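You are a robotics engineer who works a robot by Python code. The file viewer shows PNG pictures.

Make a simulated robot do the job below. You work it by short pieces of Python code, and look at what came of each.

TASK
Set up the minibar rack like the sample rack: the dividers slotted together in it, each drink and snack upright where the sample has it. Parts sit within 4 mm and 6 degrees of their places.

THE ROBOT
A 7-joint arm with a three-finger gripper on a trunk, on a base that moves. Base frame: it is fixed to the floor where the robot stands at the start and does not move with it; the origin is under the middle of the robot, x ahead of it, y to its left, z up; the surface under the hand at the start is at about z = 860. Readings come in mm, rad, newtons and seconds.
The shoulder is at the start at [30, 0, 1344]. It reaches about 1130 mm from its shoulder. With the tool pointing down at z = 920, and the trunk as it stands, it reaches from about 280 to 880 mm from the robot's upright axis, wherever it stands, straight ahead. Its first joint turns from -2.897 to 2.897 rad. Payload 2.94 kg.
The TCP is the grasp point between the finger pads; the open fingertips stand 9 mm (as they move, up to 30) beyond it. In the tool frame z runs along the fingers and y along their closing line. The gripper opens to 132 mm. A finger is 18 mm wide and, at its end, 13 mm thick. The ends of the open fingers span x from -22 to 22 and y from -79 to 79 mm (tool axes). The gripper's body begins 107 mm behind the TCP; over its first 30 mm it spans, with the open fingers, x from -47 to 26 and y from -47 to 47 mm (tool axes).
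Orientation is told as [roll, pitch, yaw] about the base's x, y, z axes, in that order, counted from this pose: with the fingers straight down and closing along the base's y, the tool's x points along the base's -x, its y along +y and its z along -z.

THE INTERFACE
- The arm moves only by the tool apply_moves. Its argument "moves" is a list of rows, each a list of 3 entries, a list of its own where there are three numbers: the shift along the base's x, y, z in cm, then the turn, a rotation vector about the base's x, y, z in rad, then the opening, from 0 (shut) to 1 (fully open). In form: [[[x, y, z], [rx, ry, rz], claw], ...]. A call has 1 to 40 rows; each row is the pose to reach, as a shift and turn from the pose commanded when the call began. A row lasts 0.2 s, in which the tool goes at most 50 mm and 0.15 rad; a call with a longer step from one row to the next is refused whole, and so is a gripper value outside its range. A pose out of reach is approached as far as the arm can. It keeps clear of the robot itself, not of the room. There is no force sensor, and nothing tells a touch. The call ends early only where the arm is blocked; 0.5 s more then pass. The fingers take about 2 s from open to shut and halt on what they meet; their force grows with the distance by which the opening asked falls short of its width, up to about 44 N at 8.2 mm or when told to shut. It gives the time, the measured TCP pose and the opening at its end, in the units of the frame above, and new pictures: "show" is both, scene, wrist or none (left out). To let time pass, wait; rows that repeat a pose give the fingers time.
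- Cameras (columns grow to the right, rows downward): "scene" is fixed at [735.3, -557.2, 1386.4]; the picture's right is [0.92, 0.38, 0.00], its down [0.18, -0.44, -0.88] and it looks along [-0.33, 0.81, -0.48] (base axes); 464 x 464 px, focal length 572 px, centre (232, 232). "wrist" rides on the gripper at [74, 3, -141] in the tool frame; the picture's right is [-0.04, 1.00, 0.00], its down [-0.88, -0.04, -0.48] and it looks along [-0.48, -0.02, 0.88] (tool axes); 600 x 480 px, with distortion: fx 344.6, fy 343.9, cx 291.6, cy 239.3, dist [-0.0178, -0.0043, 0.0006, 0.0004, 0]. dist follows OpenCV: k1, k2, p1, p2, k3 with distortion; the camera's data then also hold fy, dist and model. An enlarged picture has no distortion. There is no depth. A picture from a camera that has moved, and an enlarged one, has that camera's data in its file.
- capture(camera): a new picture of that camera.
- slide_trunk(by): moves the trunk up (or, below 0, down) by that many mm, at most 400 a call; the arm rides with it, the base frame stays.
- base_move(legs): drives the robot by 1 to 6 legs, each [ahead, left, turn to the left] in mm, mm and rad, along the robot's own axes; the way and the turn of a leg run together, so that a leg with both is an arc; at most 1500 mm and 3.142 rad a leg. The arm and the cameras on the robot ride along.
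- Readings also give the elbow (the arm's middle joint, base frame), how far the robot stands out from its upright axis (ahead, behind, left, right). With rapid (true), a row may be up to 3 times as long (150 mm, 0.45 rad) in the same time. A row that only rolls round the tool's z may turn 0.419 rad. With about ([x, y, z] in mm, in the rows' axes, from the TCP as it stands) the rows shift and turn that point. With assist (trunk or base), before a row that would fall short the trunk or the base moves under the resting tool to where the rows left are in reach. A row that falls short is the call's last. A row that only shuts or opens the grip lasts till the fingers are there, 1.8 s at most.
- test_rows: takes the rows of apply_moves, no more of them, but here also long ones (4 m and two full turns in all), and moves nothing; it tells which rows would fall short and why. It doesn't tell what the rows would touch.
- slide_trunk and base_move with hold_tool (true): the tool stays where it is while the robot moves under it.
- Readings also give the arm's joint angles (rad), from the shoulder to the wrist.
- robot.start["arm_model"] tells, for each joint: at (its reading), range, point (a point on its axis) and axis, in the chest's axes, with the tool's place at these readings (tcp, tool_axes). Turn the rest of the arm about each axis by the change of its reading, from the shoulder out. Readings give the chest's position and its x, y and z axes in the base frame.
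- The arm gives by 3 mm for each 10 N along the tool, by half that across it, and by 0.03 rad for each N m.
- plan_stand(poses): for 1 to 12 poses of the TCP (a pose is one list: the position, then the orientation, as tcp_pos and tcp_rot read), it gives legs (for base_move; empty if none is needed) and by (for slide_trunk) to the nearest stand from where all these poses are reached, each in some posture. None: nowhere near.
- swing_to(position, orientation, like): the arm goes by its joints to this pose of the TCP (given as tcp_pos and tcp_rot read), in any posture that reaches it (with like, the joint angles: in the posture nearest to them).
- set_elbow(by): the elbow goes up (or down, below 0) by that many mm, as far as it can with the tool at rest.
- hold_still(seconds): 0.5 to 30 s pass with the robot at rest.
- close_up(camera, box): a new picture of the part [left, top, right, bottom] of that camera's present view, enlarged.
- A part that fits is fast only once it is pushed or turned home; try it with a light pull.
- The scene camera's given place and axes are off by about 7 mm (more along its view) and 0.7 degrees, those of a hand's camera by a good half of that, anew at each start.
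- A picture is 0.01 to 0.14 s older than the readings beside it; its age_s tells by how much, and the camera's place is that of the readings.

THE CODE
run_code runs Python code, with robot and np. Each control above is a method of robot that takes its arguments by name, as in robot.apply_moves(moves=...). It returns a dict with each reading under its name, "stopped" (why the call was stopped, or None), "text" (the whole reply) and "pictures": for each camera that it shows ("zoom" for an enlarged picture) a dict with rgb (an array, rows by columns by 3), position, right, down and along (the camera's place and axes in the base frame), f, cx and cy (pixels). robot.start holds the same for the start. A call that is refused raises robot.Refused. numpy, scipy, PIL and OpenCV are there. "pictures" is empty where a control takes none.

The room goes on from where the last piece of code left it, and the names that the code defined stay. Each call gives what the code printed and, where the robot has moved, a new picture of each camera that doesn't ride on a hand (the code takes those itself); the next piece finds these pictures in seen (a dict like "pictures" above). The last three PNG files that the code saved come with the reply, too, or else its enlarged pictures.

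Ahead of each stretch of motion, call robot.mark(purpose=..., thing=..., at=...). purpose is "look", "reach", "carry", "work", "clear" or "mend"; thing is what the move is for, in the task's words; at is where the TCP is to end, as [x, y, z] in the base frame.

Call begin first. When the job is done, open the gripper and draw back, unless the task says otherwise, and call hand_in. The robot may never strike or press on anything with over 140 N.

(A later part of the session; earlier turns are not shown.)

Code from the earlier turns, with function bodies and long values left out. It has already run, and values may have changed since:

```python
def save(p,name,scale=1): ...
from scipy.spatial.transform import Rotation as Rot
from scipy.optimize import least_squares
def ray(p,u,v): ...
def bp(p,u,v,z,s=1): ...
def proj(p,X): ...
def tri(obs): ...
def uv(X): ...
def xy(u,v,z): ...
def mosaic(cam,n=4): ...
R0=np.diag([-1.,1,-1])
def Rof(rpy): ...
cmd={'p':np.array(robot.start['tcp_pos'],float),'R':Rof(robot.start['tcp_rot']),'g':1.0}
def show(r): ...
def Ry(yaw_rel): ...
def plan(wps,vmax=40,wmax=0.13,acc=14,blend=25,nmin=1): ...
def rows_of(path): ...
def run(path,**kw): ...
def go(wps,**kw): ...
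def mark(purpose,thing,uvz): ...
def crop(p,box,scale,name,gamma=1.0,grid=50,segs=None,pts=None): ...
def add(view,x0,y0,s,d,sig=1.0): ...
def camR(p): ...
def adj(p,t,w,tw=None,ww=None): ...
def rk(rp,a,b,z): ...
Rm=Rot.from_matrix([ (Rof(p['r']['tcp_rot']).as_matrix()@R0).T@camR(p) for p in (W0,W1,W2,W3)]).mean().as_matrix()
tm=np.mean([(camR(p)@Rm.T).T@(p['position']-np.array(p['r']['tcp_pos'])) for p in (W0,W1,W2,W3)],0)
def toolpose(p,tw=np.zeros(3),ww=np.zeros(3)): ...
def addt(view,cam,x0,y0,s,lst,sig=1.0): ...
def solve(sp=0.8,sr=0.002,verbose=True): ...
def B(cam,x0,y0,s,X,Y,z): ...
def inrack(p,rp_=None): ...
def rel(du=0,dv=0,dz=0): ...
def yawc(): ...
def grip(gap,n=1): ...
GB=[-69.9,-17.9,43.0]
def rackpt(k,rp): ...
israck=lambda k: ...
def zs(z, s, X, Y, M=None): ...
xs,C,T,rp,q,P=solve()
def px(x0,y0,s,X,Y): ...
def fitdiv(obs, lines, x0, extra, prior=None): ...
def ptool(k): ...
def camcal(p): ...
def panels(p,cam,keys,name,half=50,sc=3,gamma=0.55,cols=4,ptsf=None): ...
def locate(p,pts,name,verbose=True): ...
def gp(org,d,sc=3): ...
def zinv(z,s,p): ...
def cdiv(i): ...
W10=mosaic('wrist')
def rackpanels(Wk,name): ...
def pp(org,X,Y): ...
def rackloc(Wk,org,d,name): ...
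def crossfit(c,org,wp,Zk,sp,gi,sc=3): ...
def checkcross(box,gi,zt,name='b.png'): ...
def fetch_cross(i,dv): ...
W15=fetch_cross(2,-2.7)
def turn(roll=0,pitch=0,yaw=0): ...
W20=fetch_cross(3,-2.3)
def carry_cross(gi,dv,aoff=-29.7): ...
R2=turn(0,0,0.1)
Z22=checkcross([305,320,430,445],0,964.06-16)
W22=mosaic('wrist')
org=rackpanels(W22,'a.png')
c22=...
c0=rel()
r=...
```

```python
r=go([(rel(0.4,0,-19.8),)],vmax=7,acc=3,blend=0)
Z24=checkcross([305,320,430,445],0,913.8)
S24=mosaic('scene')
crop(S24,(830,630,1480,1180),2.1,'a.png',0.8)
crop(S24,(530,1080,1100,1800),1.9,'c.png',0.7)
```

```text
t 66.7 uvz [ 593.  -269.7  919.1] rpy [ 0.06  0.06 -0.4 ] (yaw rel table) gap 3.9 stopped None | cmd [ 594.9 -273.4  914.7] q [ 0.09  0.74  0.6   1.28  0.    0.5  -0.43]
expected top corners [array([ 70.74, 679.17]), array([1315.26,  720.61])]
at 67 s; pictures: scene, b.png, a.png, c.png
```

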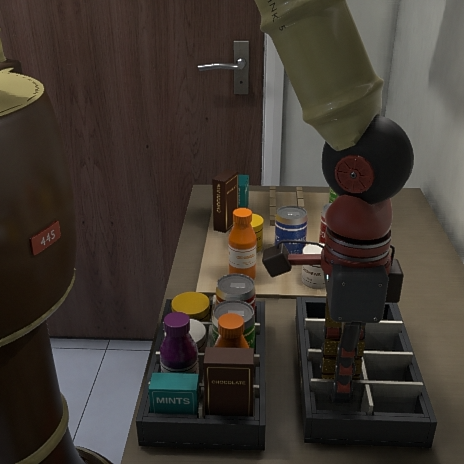

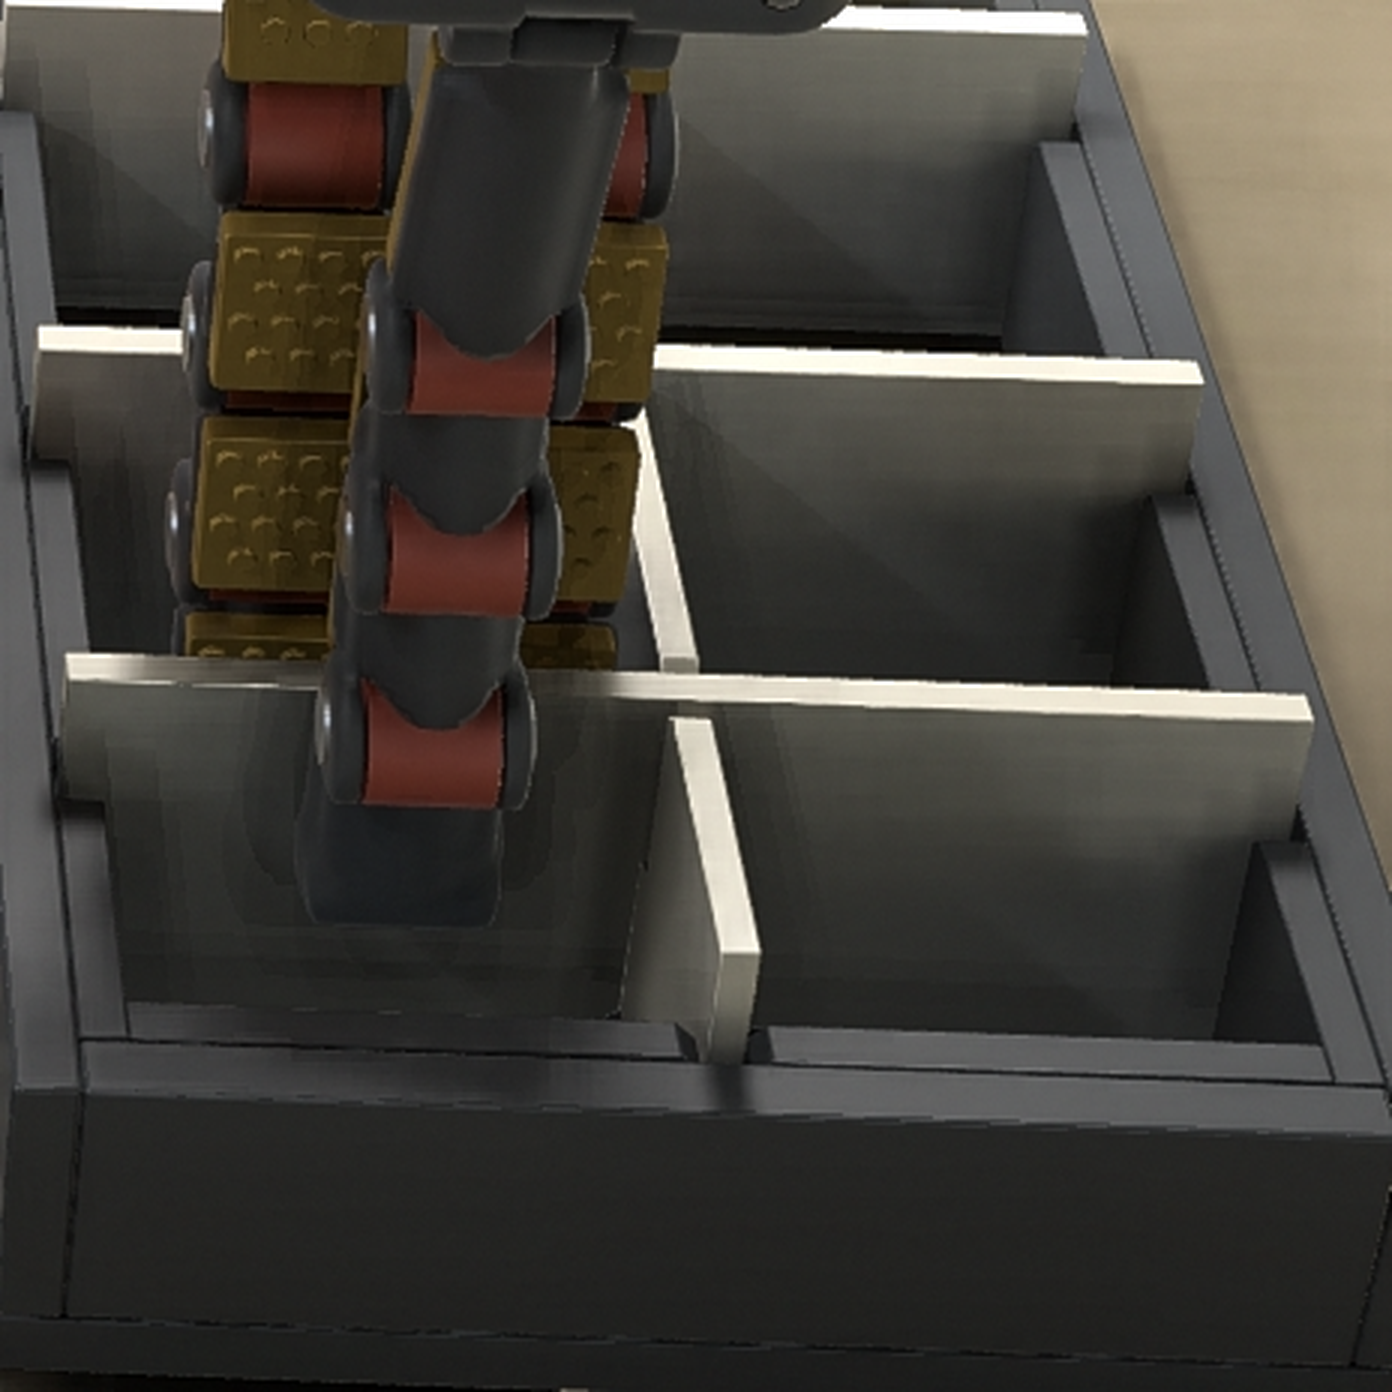

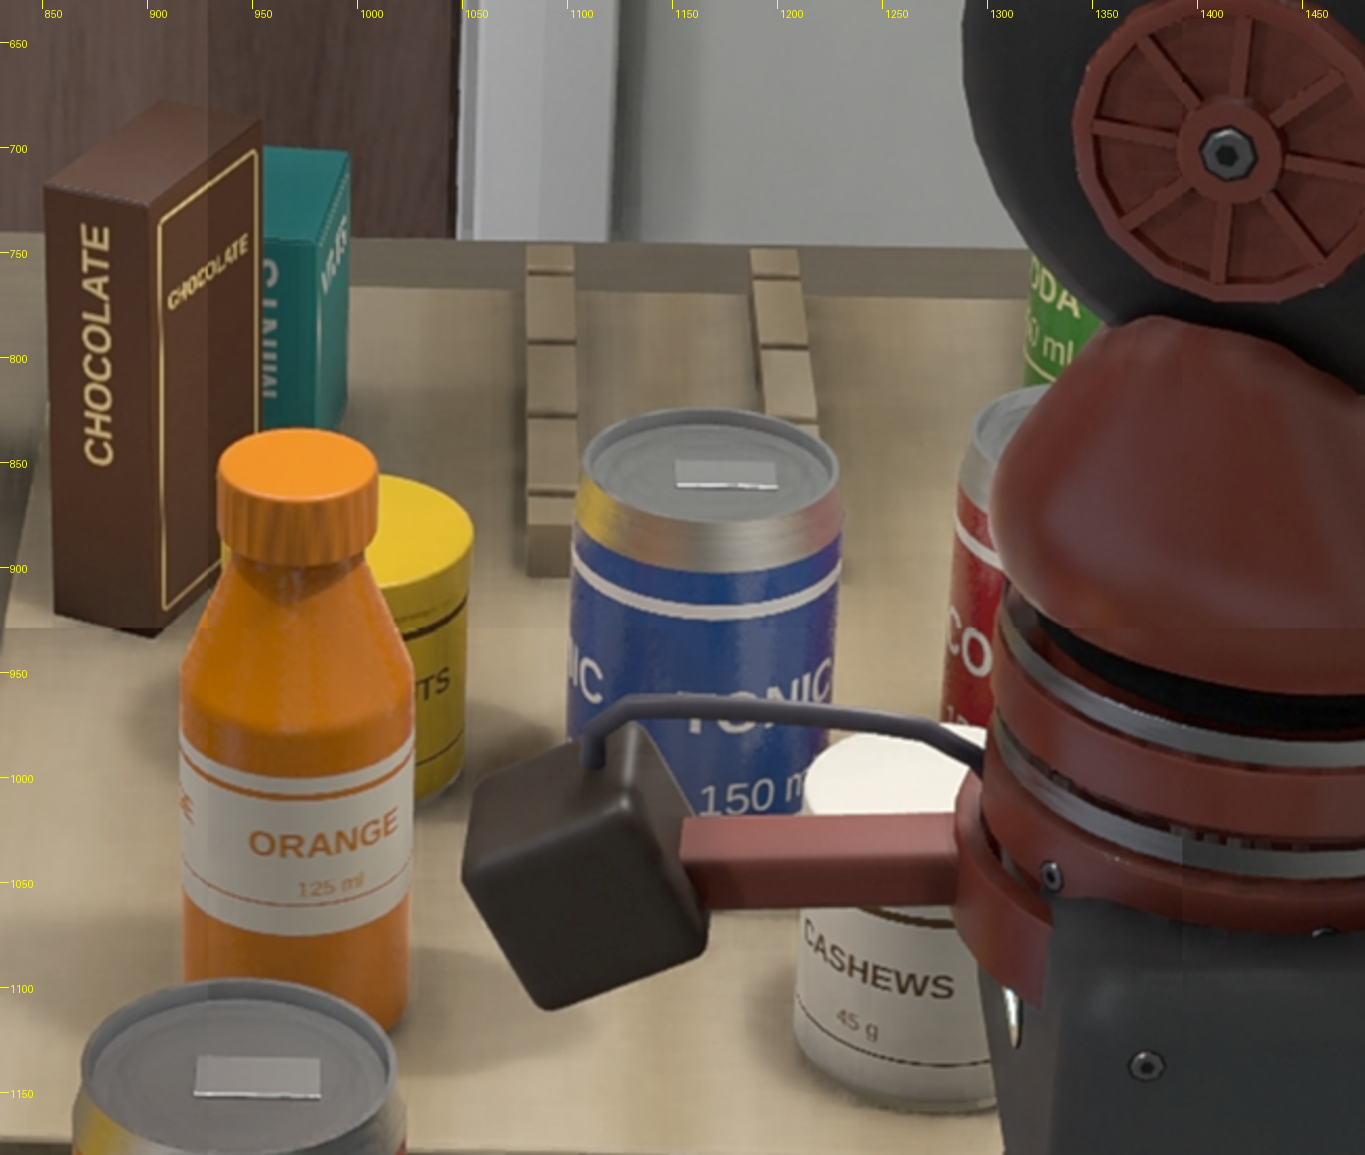

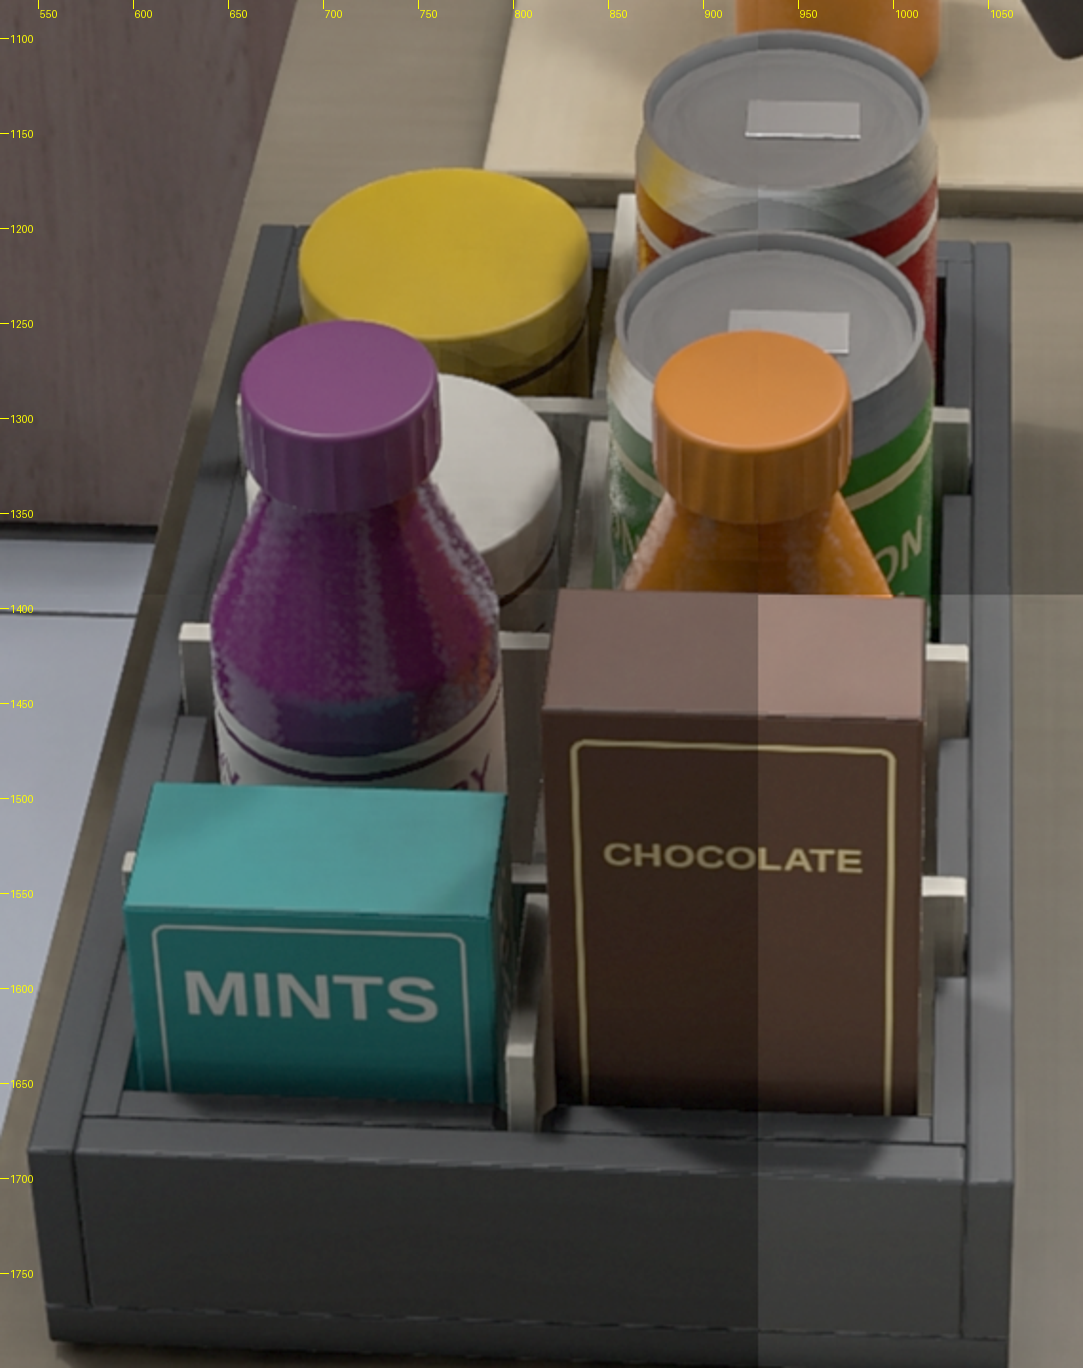

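```python
def circfit(obs,x0):
    th=np.linspace(0,2*np.pi,180)
    def res(x):
        Pts=np.array([xy(x[0]+x[3]*np.cos(t),x[1]+x[3]*np.sin(t),x[2]) for t in th]); out=[]
        for cam,(x0_,y0_,s),(l,r_,t,b) in obs:
            q=proj(cam,Pts); q=(q-[x0_,y0_]+0.5)*s-0.5
            for val,m in ((l,q[:,0].min()),(r_,q[:,0].max()),(t,q[:,1].min()),(b,q[:,1].max())):
                if val is not None: out.append((m-val)/s)
        return np.array(out)
    s=least_squares(res,x0); return s.x,np.abs(s.fun).max()
cS=C['S']; w2=C['W2']; w0=C['W0']; A6=(0,0,0.6); SA=(760,780,1.7); SB=(530,1080,1.9); N=None
IT={}
for k,ob,x0 in [('cashews',[(w2,(0,500,1.4),(536,867,205,509)),(cS,SA,(769,997,330,446))],(590,0,920,25)),
 ('tonic',[(w2,A6,(360,N,273,433)),(cS,SA,(592,799,75,168))],(550,70,955,25)),
 ('cola',[(w2,(0,500,1.4),(1054,1380,480,767)),(cS,SA,(905,1111,55,148))],(630,90,955,25)),
 ('peanuts',[(w2,A6,(441,609,N,185)),(cS,SA,(N,502,129,199))],(480,110,920,25)),
 ('berry',[(w2,A6,(739,822,652,720)),(cS,(840,660,2.2),(1187,1335,35,97))],(660,190,985,15)),
 ('orange',[(w2,A6,(24,151,N,137)),(cS,SA,(295,425,92,151))],(470,10,985,15)),
 ('lemon',[(w2,A6,(957,N,N,688)),(cS,(900,200,2),(864,1073,901,N))],(665,280,955,25))]:
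    x,e=circfit(ob,x0); IT[k]=x; print(k,x,round(e,1))
an=uv(P['SO_an']);bn=uv(P['SO_bn']);bf=uv(P['SO_bf']); sc_=(an+bf)/2; syaw=np.arctan2(-(bf-bn)[0],(bf-bn)[1]); srp=np.array([sc_[0],sc_[1],syaw]); print('sample',srp,an,bn,bf)
for k,ob,x0 in [('cola',[(w0,A6,(1139,1287,162,314)),(cS,SB,(643,929,30,190))],(460,-140,955,25)),('lemon',[(w0,A6,(970,1110,236,378)),(cS,SB,(616,926,230,N))],(460,-200,955,25)),
 ('orange',[(w0,A6,(865,949,348,431)),(cS,SB,(653,852,331,449))],(460,-260,985,15)),('berry',[(w0,A6,(808,899,163,247)),(cS,SB,(241,440,320,436))],(400,-260,985,15)),
 ('cashews',[(w0,A6,(900,1044,52,210)),(cS,SB,(N,561,374,N))],(400,-200,920,25)),('peanuts',[(w0,A6,(1068,1218,N,142)),(cS,SB,(299,591,168,339))],(400,-140,920,25))]:
    x,e=circfit(ob,x0); print('sample',k,inrack(x[:3],srp),round(x[3],1),round(e,1))
def TR(*obs): X,e=tri([(c,)+px(*a,*b)+(1,) for c,a,b in obs]); return uv(X),e
for nm,a,b in [('choc an',(544,711),(731,377)),('choc bn',(922,718),(780,498)),('choc bf',(924,598),(842,475)),('choc af',(558,589),(796,346)),('mint an',(124,906),(666,193)),('mint bn',(489,917),(719,327)),('mint bf',(506,792),(777,304)),('mint af',(154,783),(724,169))]:
    X,e=TR((cS,SB,a),(w0,A6,b)); print('sample',nm,inrack(X,srp),e)
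c10=camcal(W10);c15=camcal(W15);c20=camcal(W20)
SC=(830,630,2.1)
print('choc corner',TR((cS,SC,(262,121)),(c10,A6,(598,206)),(c15,A6,(182,231))))
print('choc bottom',B(cS,*SC,56,612,865.8),B(cS,*SC,155,636,865.8))
for z in (966,968,970): print(z,[B(cS,*SC,*a,z)[:2] for a in [(44,184),(148,206),(262,121),(163,100)]])
for c,l in ((c15,[(514,58),(936,89),(901,300),(522,277)]),(c10,[(820,42),(1238,74),(1170,288),(796,263)]),(c20,[(200,80),(624,109),(622,319),(240,296)])): print('mints',[B(c,*A6,*a,933.3)[:2] for a in l])
print(uv(P['m1']),uv(P['m2']))
```

```text
cashews [591.62   2.96 922.66  25.93] 0.6
tonic [550.17  73.19 955.04  25.1 ] 0.6
cola [627.22  87.28 954.77  25.03] 0.6
peanuts [478.63 105.2  925.73  25.32] 6.8
berry [661.95 177.99 984.25  14.46] 1.7
orange [471.    11.33 984.73  14.49] 1.1
lemon [663.38 272.1  955.    24.97] 0.2
sample [ 435.46 -215.21   -0.  ] [ 364.38 -329.02  898.23] [ 505.99 -329.27  899.53] [ 506.54 -101.41  899.27]
sample cola [ 30.53  73.3  956.35] 25.0 0.4
sample lemon [ 30.67  12.39 955.75] 25.2 0.3
sample orange [ 30.46 -44.55 985.69] 14.5 1.6
sample berry [-32.07 -43.49 984.62] 13.4 10.8
sample cashews [-30.94  11.86 923.41] 26.0 2.2
sample peanuts [-30.6   73.29 923.91] 25.8 0.8
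sample choc an [   5.18 -100.21  972.75] [0.51 0.51]
sample choc bn [ 56.73 -99.92 972.89] [0.04 0.04]
sample choc bf [ 56.75 -74.9  972.97] [0.12 0.12]
sample choc af [  4.34 -74.77 972.61] [0.01 0.01]
sample mint an [-56.83 -99.57 933.25] [0.02 0.02]
sample mint bn [ -4.47 -99.64 933.34] [0.06 0.06]
sample mint bf [ -4.27 -75.45 934.61] [0.08 0.08]
sample mint af [-56.14 -76.9  935.67] [0.06 0.06]
choc corner (array([457.71, 202.93, 971.81]), array([0.55, 0.78, 0.52]))
choc bottom [412.01 171.51 865.8 ] [434.83 161.15 865.8 ]
966 [array([410.88, 180.78]), array([434.02, 169.77]), array([456.66, 217.24]), array([434.01, 228.65])]
968 [array([411.28, 176.19]), array([434.3 , 165.23]), array([456.84, 212.47]), array([434.29, 223.83])]
970 [array([411.68, 171.6 ]), array([434.59, 160.69]), array([457.02, 207.7 ]), array([434.58, 219.01])]
mints [array([443.55, 228.27]), array([450.17, 279.66]), array([475.11, 276.58]), array([468.69, 225.  ])]
mints [array([444.31, 227.15]), array([450.77, 278.86]), array([475.97, 275.71]), array([469.56, 224.08])]
mints [array([444.62, 226.74]), array([451.08, 277.96]), array([476.23, 274.92]), array([469.75, 223.3 ])]
[468.53 225.16 933.53] [474.98 277.09 933.06]
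at 67 s; pictures: none, as the robot has not moved
```

```python
def azi(cam,a,b,c,r):
    o,d=ray(cam,*px(*a,*b)); o=uv(o); d=uv(d); e=o[:2]-c[:2]; A=d[:2]@d[:2]; Bq=2*e@d[:2]; Cq=e@e-r*r; D=Bq*Bq-4*A*Cq
    t=(-Bq-np.sqrt(max(D,0)))/(2*A); p=o+t*d; return round(float(np.degrees(np.arctan2(p[1]-c[1],p[0]-c[0]))),1),round(float(p[2]))
IT['peanuts'],e=circfit([(w2,A6,(441,609,N,185)),(cS,SA,(N,502,129,N)),(c10,A6,(N,N,N,516))],(480,110,920,25)); print(IT['peanuts'],e)
print('gap/word azimuths')
print('cashews 45g',azi(cS,SA,(813,573),IT['cashews'],25),'S end',azi(cS,SA,(891,545),IT['cashews'],25),'C start',azi(cS,SA,(954,530),IT['cashews'],25))
print('peanuts P',azi(c10,A6,(205,236),IT['peanuts'],25),'S',azi(c10,A6,(263,325),IT['peanuts'],25))
print('orange word',azi(cS,SA,(320,430),IT['orange'],22),azi(cS,SA,(442,411),IT['orange'],22))
print('berry word',azi(c10,A6,(694,984),IT['berry'],22),azi(c10,A6,(594,974),IT['berry'],22))
print('lemon word',azi(c20,A6,(724,985),IT['lemon'],26.5),azi(c20,A6,(596,1015),IT['lemon'],26.5))
print('cola A end',azi(cS,SA,(990,305),IT['cola'],26.5),'C start',azi(cS,SA,(1058,292),IT['cola'],26.5))
sm=lambda a,b: uv(rk(list(srp),a,b,0))
c6=C['W6']
print('sample lemon word',azi(c6,A6,(170,440),sm(30.5,12.5),26.5),'cola A',azi(c6,A6,(110,250),sm(30.5,73.5),26.5),'cola C',azi(c6,A6,(80,165),sm(30.5,73.5),26.5),'orange O',azi(c6,A6,(232,628),sm(30.5,-44),22))
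print('lemon tab',[B(c10,*A6,0,0,953)[:2]*0,B(w2,*A6,995,615,953)[:2],B(w2,*A6,987,638,953)[:2],B(w2,*A6,1024,643,953)[:2]])
# finger clearance on the tray as a function of hand yaw
def boxpts(c,ang,l,w):
    d=np.array([np.cos(ang),np.sin(ang)]);n=np.array([-d[1],d[0]]); t=np.linspace(-1,1,15)
    return np.array([np.array(c)+d*l/2*a+n*w/2*b for a in t for b in (-1,1)]+[np.array(c)+d*l/2*a+n*w/2*b for b in t for a in (-1,1)])
def circ(c,r): t=np.linspace(0,2*np.pi,60); return np.array(c[:2])+r*np.stack([np.cos(t),np.sin(t)],1)
OB={k:circ(v,{'orange':22,'berry':22}.get(k,26.5)) for k,v in IT.items()}
OB['choc']=boxpts((435.1,185.2),np.radians(64.3),52,25); OB['mints']=boxpts((459.8,251.6),np.radians(82.9),52,25)
def clear(name,th,g,gone=()):
    c=IT[name][:2]; y=np.array([np.cos(np.radians(90+th)),np.sin(np.radians(90+th))]); x=np.array([-y[1],y[0]]); best=(1e9,'')
    for k,Q in OB.items():
        if k==name or k in gone: continue
        X=(Q-c)@x; Y=(Q-c)@y
        for hw,y0,y1 in ((23.5,g/2,g/2+25),(10.5,-g/2-25,-g/2)):
            d=np.hypot(np.maximum(np.abs(X)-hw,0),np.maximum(np.maximum(y0-Y,Y-y1),0)).min()
            if d<best[0]: best=(d,k)
    return round(float(best[0]))
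ths=list(range(-150,100,15)); print('yaw',ths)
for nm,g,gone in [('cashews',68,()),('peanuts',68,('cashews',)),('cola',68,('cashews','peanuts')),('lemon',68,('cashews','peanuts','cola'))]: print(nm,[clear(nm,t,g,gone) for t in ths])
```

```text
[478.58 104.71 923.2   25.73] 1.6202574230140285
gap/word azimuths
cashews 45g (-127.5, 884) S end (-86.7, 896) C start (-49.4, 896)
peanuts P (126.1, 897) S (87.7, 896)
orange word (-113.1, 915) (-28.7, 915)
berry word (112.8, 909) (-168.4, 915)
lemon word (160.5, 920) (-103.3, 913)
cola A end (-98.4, 912) C start (-61.1, 914)
sample lemon word (17.2, 919) cola A (-20.4, 915) cola C (17.9, 915) orange O (19.4, 916)
lemon tab [array([0., 0.]), array([655.72, 260.93]), array([665.85, 259.13]), array([668.79, 273.51])]
yaw [-150, -135, -120, -105, -90, -75, -60, -45, -30, -15, 0, 15, 30, 45, 60, 75, 90]
cashews [0, 0, 5, 20, 33, 22, 8, 2, 5, 5, 0, 0, 0, 0, 0, 7, 20]
peanuts [0, 0, 0, 0, 0, 0, 13, 23, 17, 12, 12, 6, 7, 0, 0, 0, 0]
cola [37, 27, 14, 0, 0, 0, 0, 8, 15, 16, 12, 17, 24, 14, 1, 0, 0]
lemon [11, 23, 37, 47, 57, 58, 48, 34, 20, 13, 13, 13, 22, 35, 50, 60, 56]
at 67 s; pictures: none, as the robot has not moved
```

```python
OFF=np.array([1.4,-0.7,-2.6])
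tg=np.array([IT['cashews'][0],IT['cashews'][1],922.7-9+29.6])+OFF
mark('clear','cross divider',rel(0,0,60))
r=run([(cmd['p']+[0,0,1.5],cmd['R'],18/132.)]*2)
mark('reach','cashews jar',tg)
h=rel()
r=go([(rel(0,0,48),),((h[0],h[1]+30,1000),-8,30),((tg[0],tg[1]-25,1000),-80,66),((tg[0],tg[1],980),-85),(tg,-85)],vmax=40,acc=9,blend=22)
W25=mosaic('wrist'); W25['r']=r; save(W25,'w.png',0.6)
Z25=robot.close_up(camera='scene',box=[275,205,365,295])['pictures']['zoom']; save(Z25,'b.png',2)
```

```text
t 67.7 uvz [ 595.1 -271.9  919.7] rpy [-0.06  0.06 -0.4 ] (yaw rel table) gap 18.0 stopped None | cmd [ 594.9 -273.4  916.2] q [ 0.09  0.74  0.61  1.28  0.    0.5  -0.43]
t 71.8 uvz [589.8   3.  945.1] rpy [  0.06  -0.34 -84.86] (yaw rel table) gap 65.8 stopped None | cmd [593.    2.3 940.7] q [-0.37  0.57  0.68  1.46 -0.02  0.42  1.52]
at 72 s; pictures: scene, w.png, b.png
```

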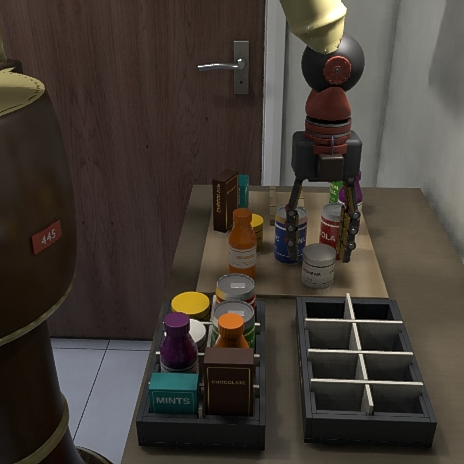

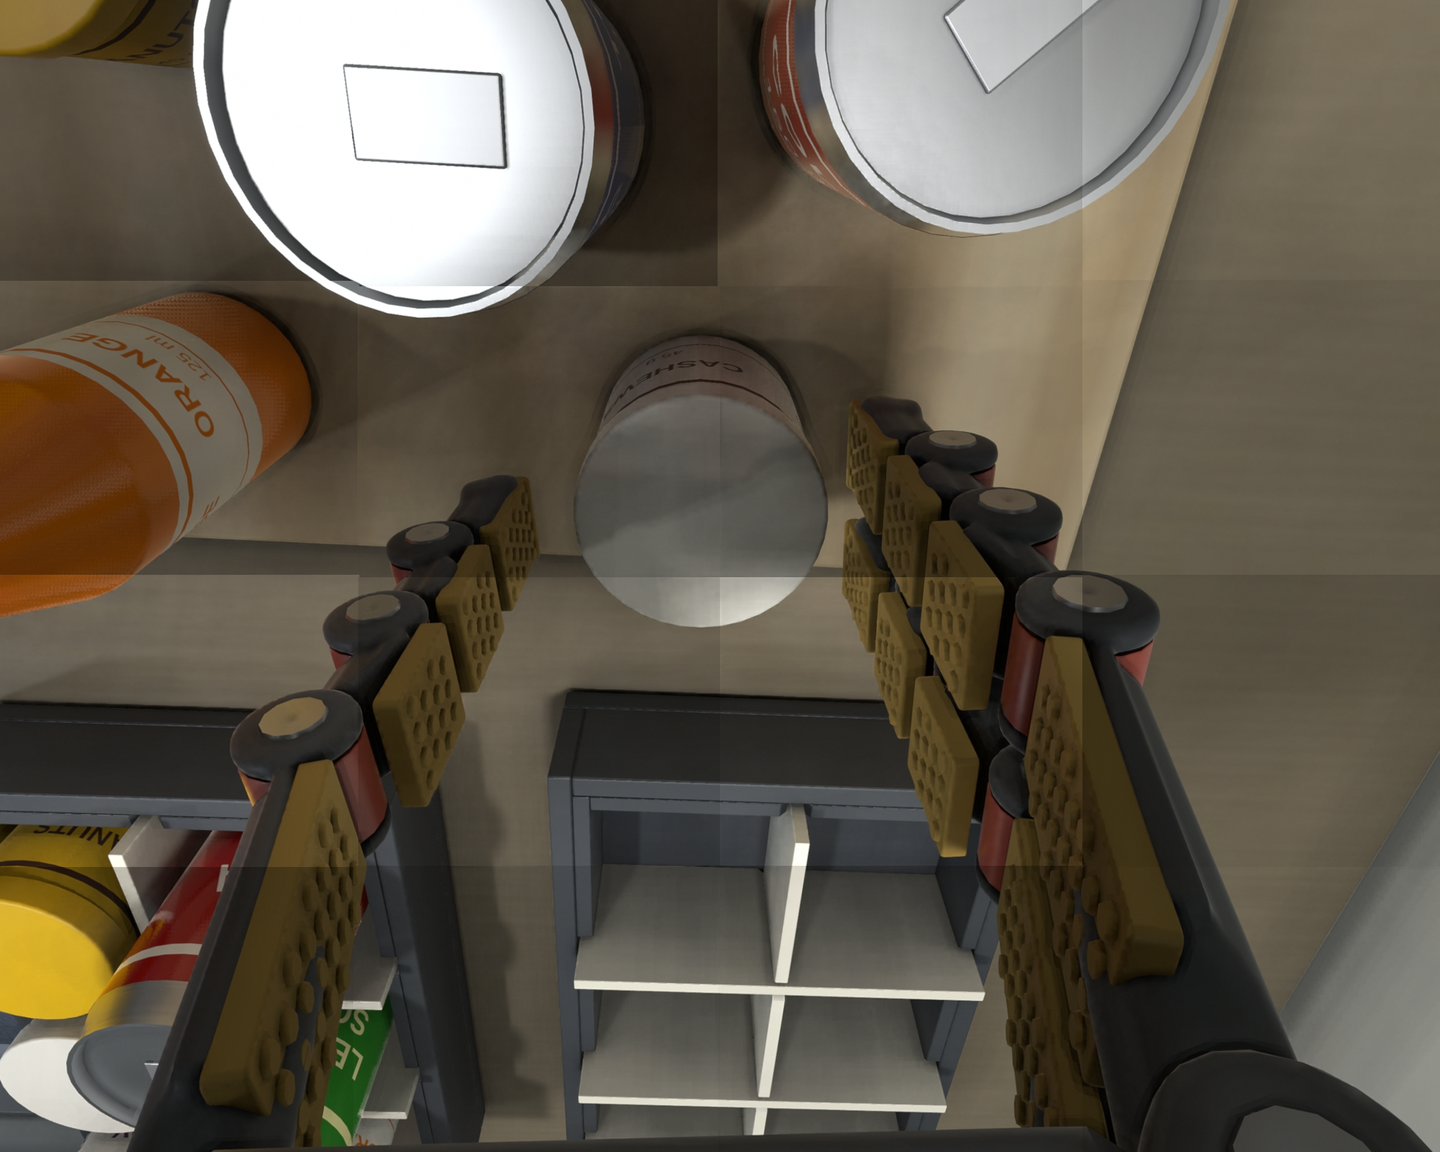

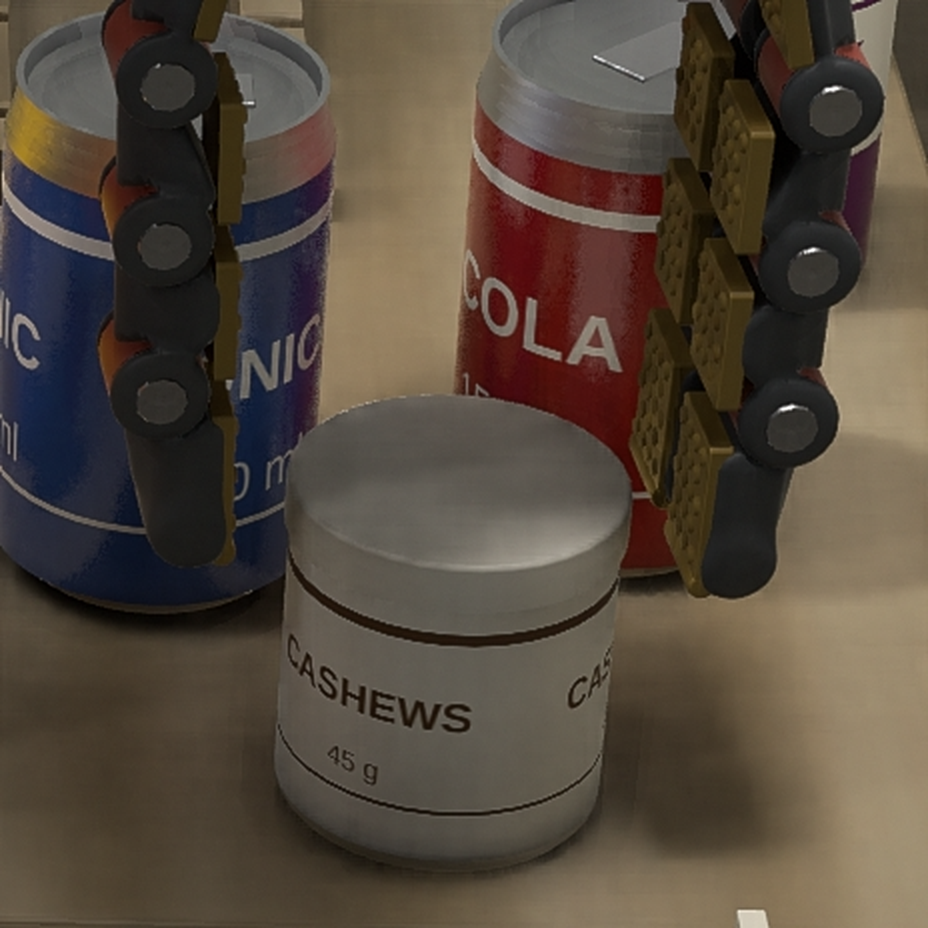

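```python
def toolcam(p):
    R=Rm@Rot.from_rotvec(xs[3:6]/1000).as_matrix(); q=dict(p); q.update(position=tm+Rm@xs[0:3],right=R[:,0],down=R[:,1],along=R[:,2]); return q
def circtool(p,ext,rad,a=A6,z0=20):
    c=toolcam(p); th=np.linspace(0,2*np.pi,360)
    def res(x):
        q=proj(c,np.stack([x[0]+rad*np.cos(th),x[1]+rad*np.sin(th),x[2]+0*th],1)); q=(q-[a[0],a[1]]+0.5)*a[2]-0.5
        return [m-v for m,v in zip((q[:,0].min(),q[:,0].max(),q[:,1].min(),q[:,1].max()),ext) if v is not None]
    s=least_squares(res,[0,0,z0]); return s.x,s.fun
print(circtool(W25,(575,827,395,627),25.9))
c25=locate(W25,[(P['t1'],px(*A6,356,158)),(P['t2'],px(*A6,344,66)),(P['t3'],px(*A6,500,74)),(P['t4'],px(*A6,505,167)),(P['k1'],px(*A6,945,17)),(P['k2'],px(*A6,988,92)),(rackpt('O_af',rp),px(*A6,549,776)),(rackpt('M_af',rp),px(*A6,573,796)),(rackpt('I_af',rp),px(*A6,590,812))],'W25')
o,R=T['W25']; print('jar in tool',R.T@(xy(*IT['cashews'][:3])-o))
for tip in (28,29,30): print(tip,zinv(Z25,2,proj(cS,o+R@[-22,33,tip])[0]),zinv(Z25,2,proj(cS,o+R@[-9,-33,tip])[0]))
```

```text
(array([ 0.05,  2.5 , 23.16]), array([-0.33,  0.33,  0.34, -0.39]))
corr [ 0.14  2.19  0.15 -1.58  0.85  0.83] rms 1.283762130241856 max 3.5653726248622206
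W25 tool [589.28   2.35 944.66] [ -0.05  -0.37 -84.85] in rack [-34.8  205.51 944.66]
jar in tool [ 0.54  2.4  21.99]
28 [687.12 584.9 ] [234.09 552.02]
29 [686.55 590.63] [233.77 557.71]
30 [685.98 596.36] [233.44 563.39]
at 72 s; pictures: none, as the robot has not moved
```

```python
def toolshift(dx,dy,dz): return uv(cmd['p']+cmd['R'].apply(R0@np.array([dx,dy,dz],float)))
p1=xy(*toolshift(0.2,2.4,2.8))
r=run([(p1,cmd['R'],62/132.),(p1,cmd['R'],54/132.)]+[(p1,cmd['R'],44/132.)]*2)
W26=mosaic('wrist'); W26['r']=r; save(W26,'w.png',0.6)
Z26=robot.close_up(camera='scene',box=[275,205,365,295])['pictures']['zoom']; save(Z26,'b.png',2)
```

```text
t 73.2 uvz [592.5   3.2 941.9] rpy [ -0.17   0.06 -84.8 ] (yaw rel table) gap 50.6 stopped None | cmd [595.4   2.7 937.9] q [-0.37  0.59  0.68  1.45  0.    0.43  1.5 ]
at 73 s; pictures: scene, w.png, b.png
```

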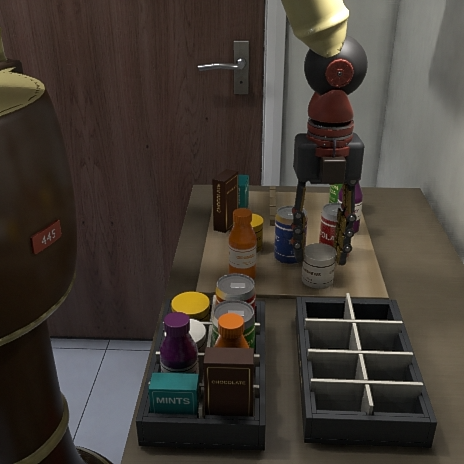

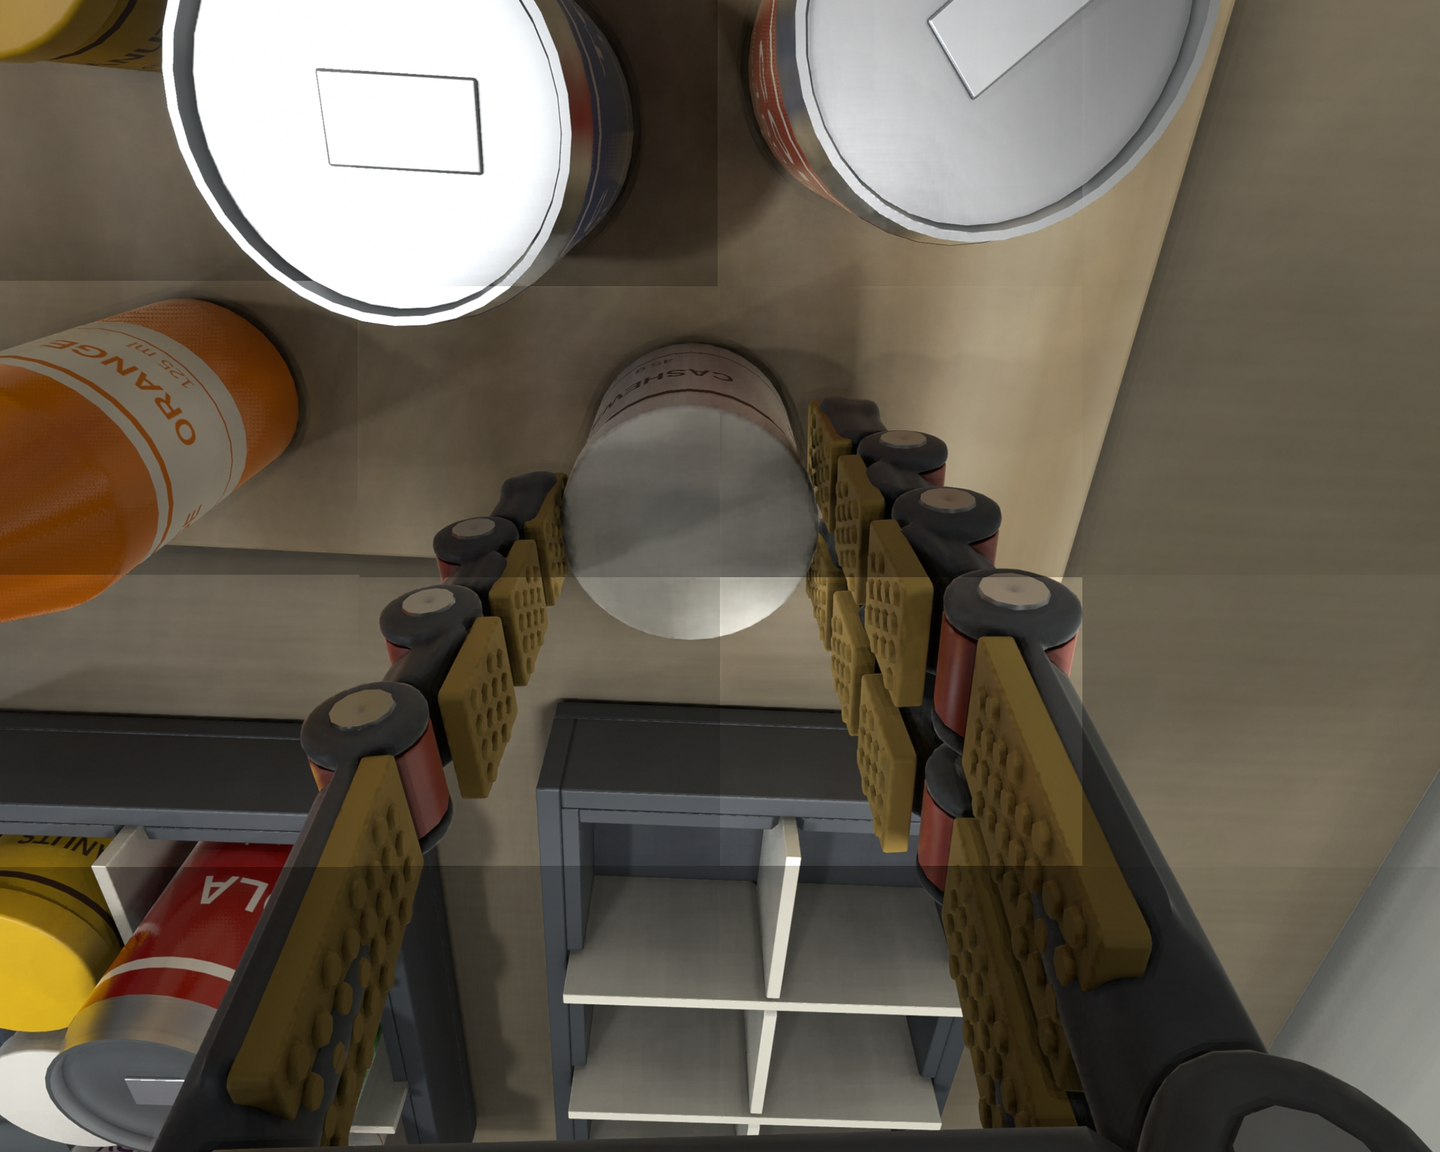

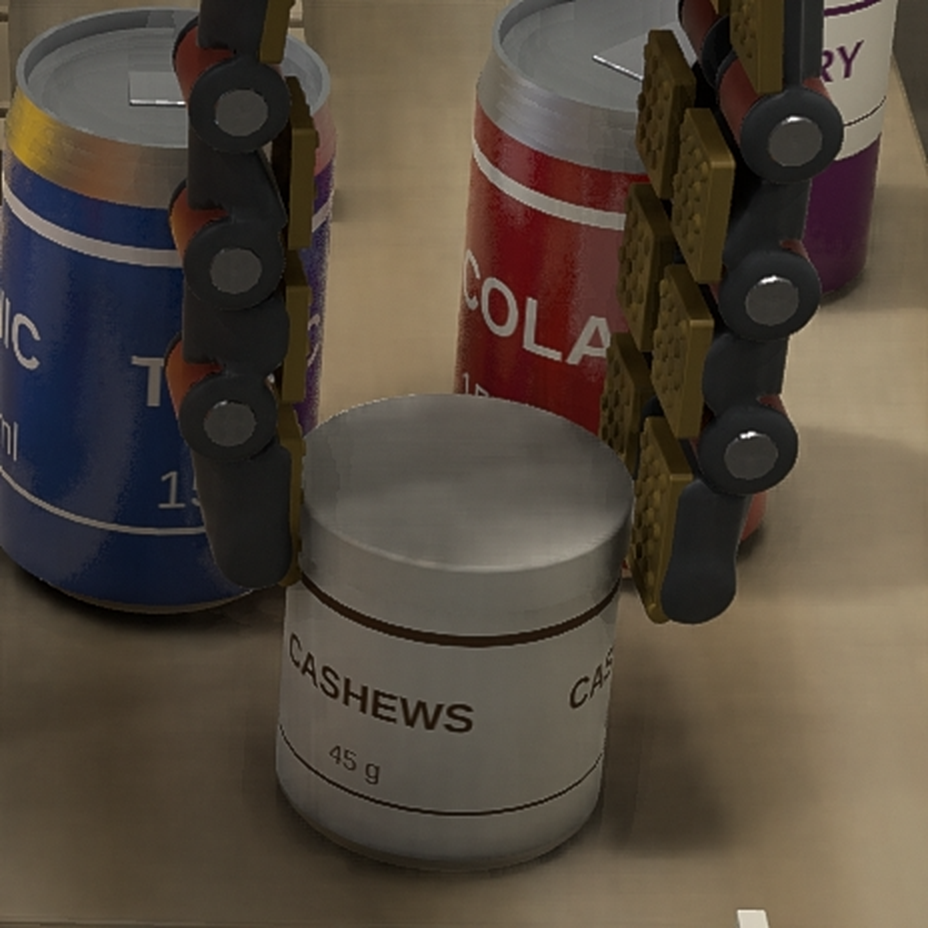

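```python
OFFR=np.array([1.8,0.0,-2.8])
CELL=dict(peanuts=(-30.5,73.6),cashews=(-30.5,12.55),berry=(-30.5,-43.9),mints=(-30.5,-87.0),cola=(30.5,73.6),lemon=(30.5,12.55),orange=(30.5,-43.9),choc=(30.5,-87.0))
def cell(k,z): return uv(rk(rp,*CELL[k],z))
t=cell('cashews',993)+OFFR
mark('carry','cashews jar',cell('cashews',943))
h=rel()
r=go([(rel(0,0,45),),((h[0],h[1]-30,1012),),((t[0],t[1]+15,1012),-90),(t,-90)],vmax=36,acc=8,blend=18)
W27=mosaic('wrist'); W27['r']=r; save(W27,'w.png',0.6)
Z27=robot.close_up(camera='scene',box=[280,255,400,375])['pictures']['zoom']; save(Z27,'b.png',2)
```

```text
t 75.9 uvz [ 594.2 -188.4  991.7] rpy [  0.    -0.46 -89.9 ] (yaw rel table) gap 50.6 stopped None | cmd [ 593.9 -190.6  990.2] q [-0.04  0.55  0.62  1.43 -0.01  0.53  1.27]
at 76 s; pictures: scene, w.png, b.png
```

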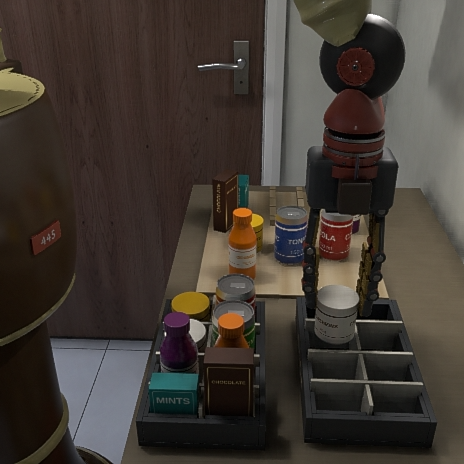

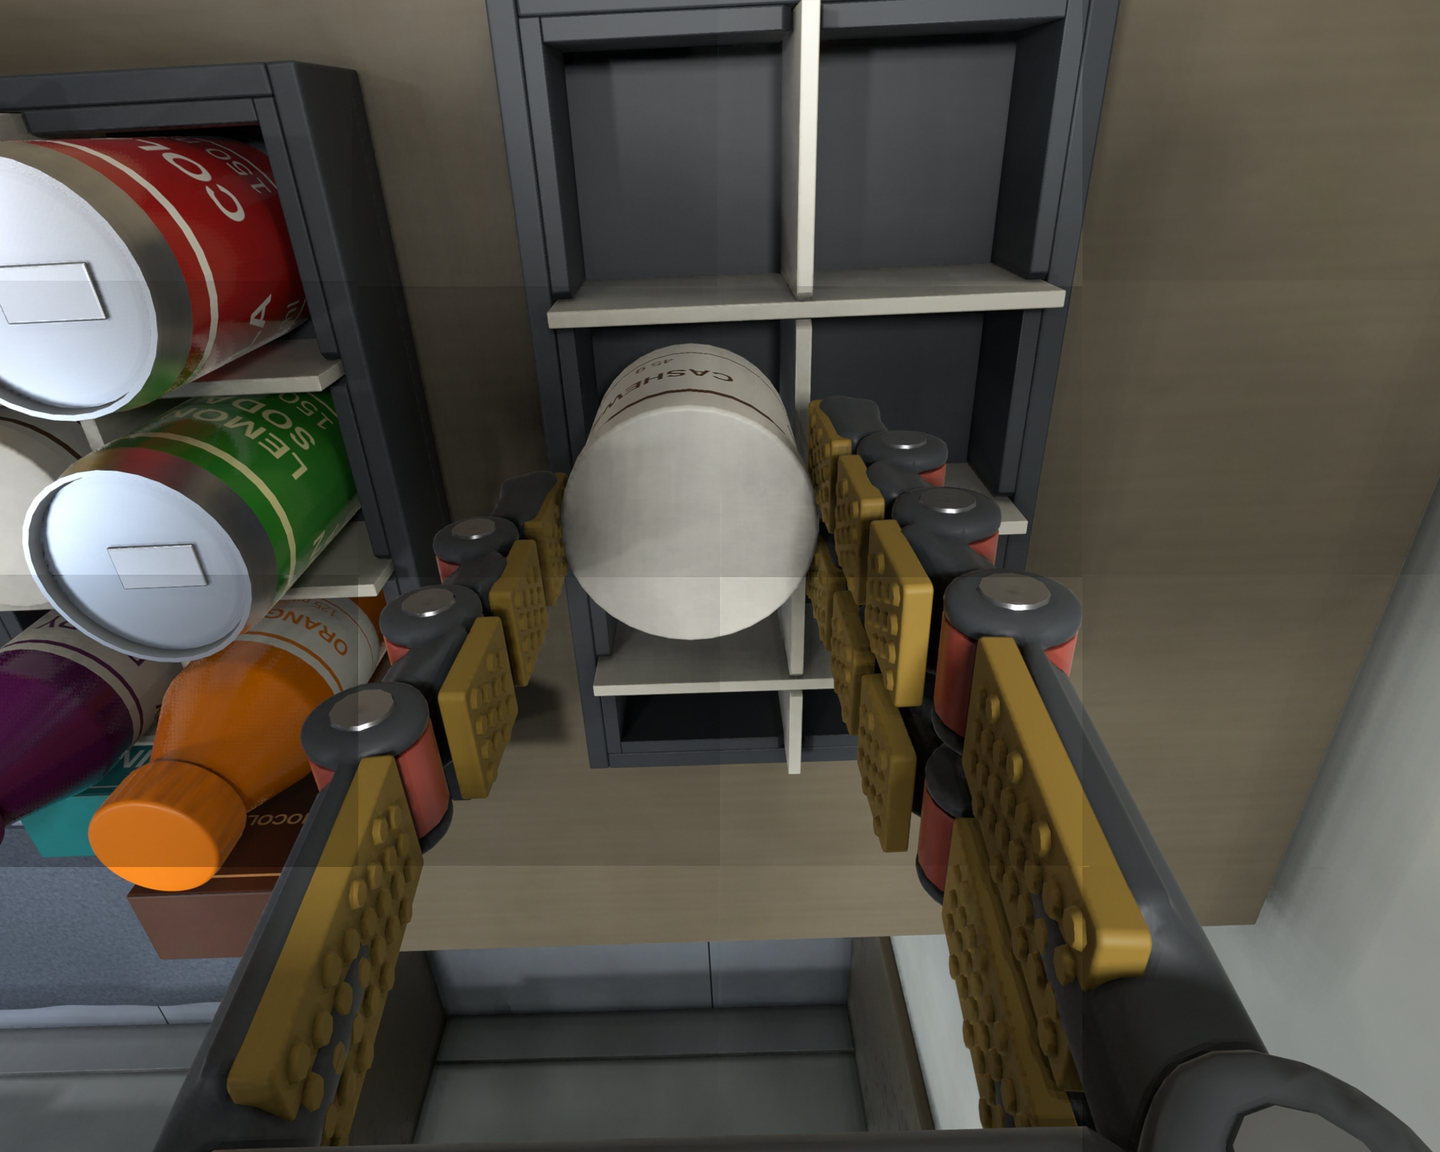

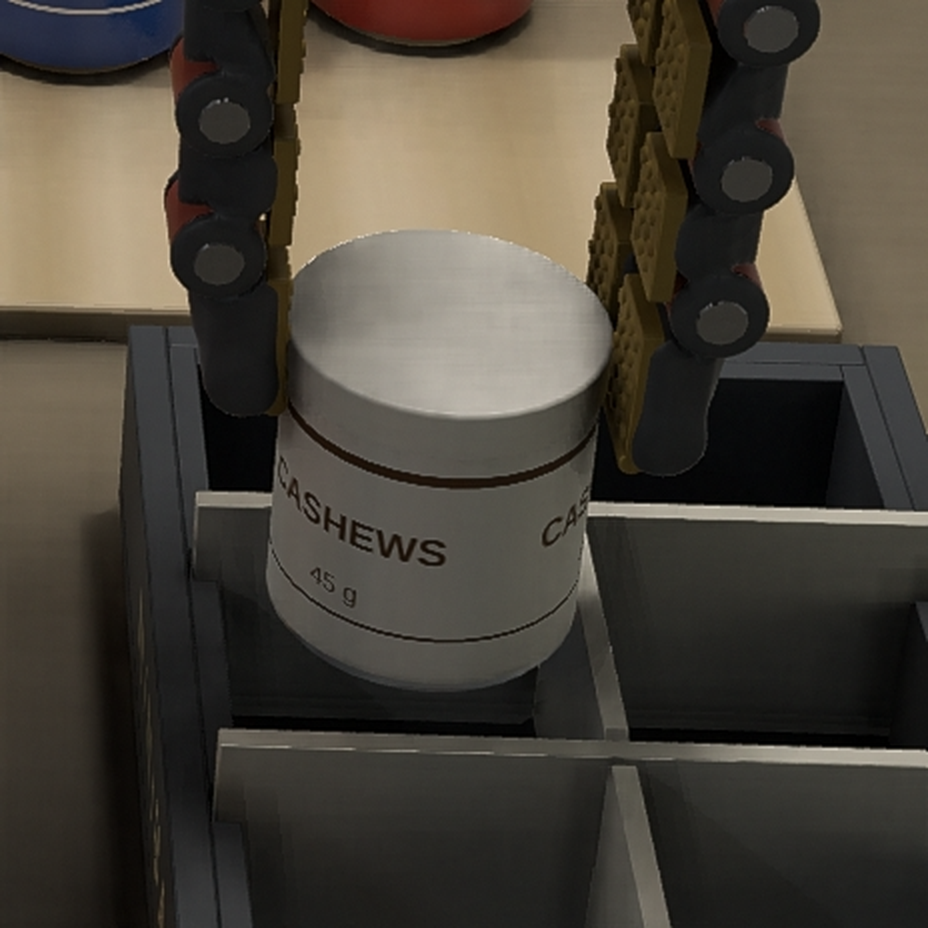

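```python
DT=913.6
def LM(k):
    if k in P: return P[k]
    if k[0]=='X':  # cross divider top corner: X3af
        return rk(rp,-63.3 if k[2]=='a' else 63.3,GB[int(k[1])-1]+{'f':2,'n':-2,'c':0}[k[3]]+0.2,DT)
    if k[0]=='L': return rk(rp,0,106.3 if k[1]=='f' else -106.1,DT)
    return rackpt(k,rp)
def loc6(Wk,name,**d): return locate(Wk,[(LM(k),px(*A6,*v)) for k,v in d.items()],name)
def heldpos(name,item,ptool_,h):
    o,R=T[name]; top=inrack(uv(o+R@np.array(ptool_))); bot=inrack(uv(o+R@(np.array(ptool_)+[0,0,h])))
    print('top',top-[*CELL[item],0],'bottom',bot-[*CELL[item],0]); return top,bot
loc6(W27,'W27',O_an=(590,769),X3af=(547,313),X3an=(549,329),X3bf=(1064,290),X3bn=(1063,306),X1af=(594,686),X1an=(595,696),Ln=(795,773),M_af=(520,16),I_af=(544,41),I_bf=(1063,17),SO_bf=(293,61))
pt,e=circtool(W27,(563,818,406,639),25.9); print(pt,e)
heldpos('W27','cashews',pt,56)
print(circfit([(cS if 0 else dict(cS,f=Z27['f'],cx=Z27['cx']-0.5,cy=Z27['cy']-0.5),(0,0,2),(289,612,230,415)),(C['W27'],A6,(563,818,406,639))],(592,-190,972,26)))
```

```text
corr [ 0.24  0.26 -0.08  1.11 -3.01  0.31] rms 1.2790042424122776 max 3.21040914490095
W27 tool [ 593.15 -190.2   991.82] [  0.16  -0.29 -89.97] in rack [-29.47  12.99 991.82]
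[-1.12  0.32 20.25] [-0.32  0.32  0.33 -0.38]
top [  1.41  -0.78 971.58] bottom [  1.58  -1.07 915.58]
(array([ 593.68, -190.47,  973.62,   25.55]), np.float64(2.716603524685553))
at 76 s; pictures: none, as the robot has not moved
```

```python
r=go([(rel(-1.4,0.8,-4),),(rel(-1.4,0.8,-49.3),)],vmax=12,acc=4,blend=0)
W28=mosaic('wrist'); W28['r']=r; save(W28,'w.png',0.6)
Z28=robot.close_up(camera='scene',box=[280,265,400,385])['pictures']['zoom']; save(Z28,'b.png',2)
```

```text
t 77.4 uvz [ 593.2 -188.1  944.9] rpy [  0.23  -0.17 -89.96] (yaw rel table) gap 50.6 stopped None | cmd [ 592.5 -189.8  940.9] q [-0.04  0.62  0.65  1.39 -0.    0.47  1.26]
at 77 s; pictures: scene, w.png, b.png
```

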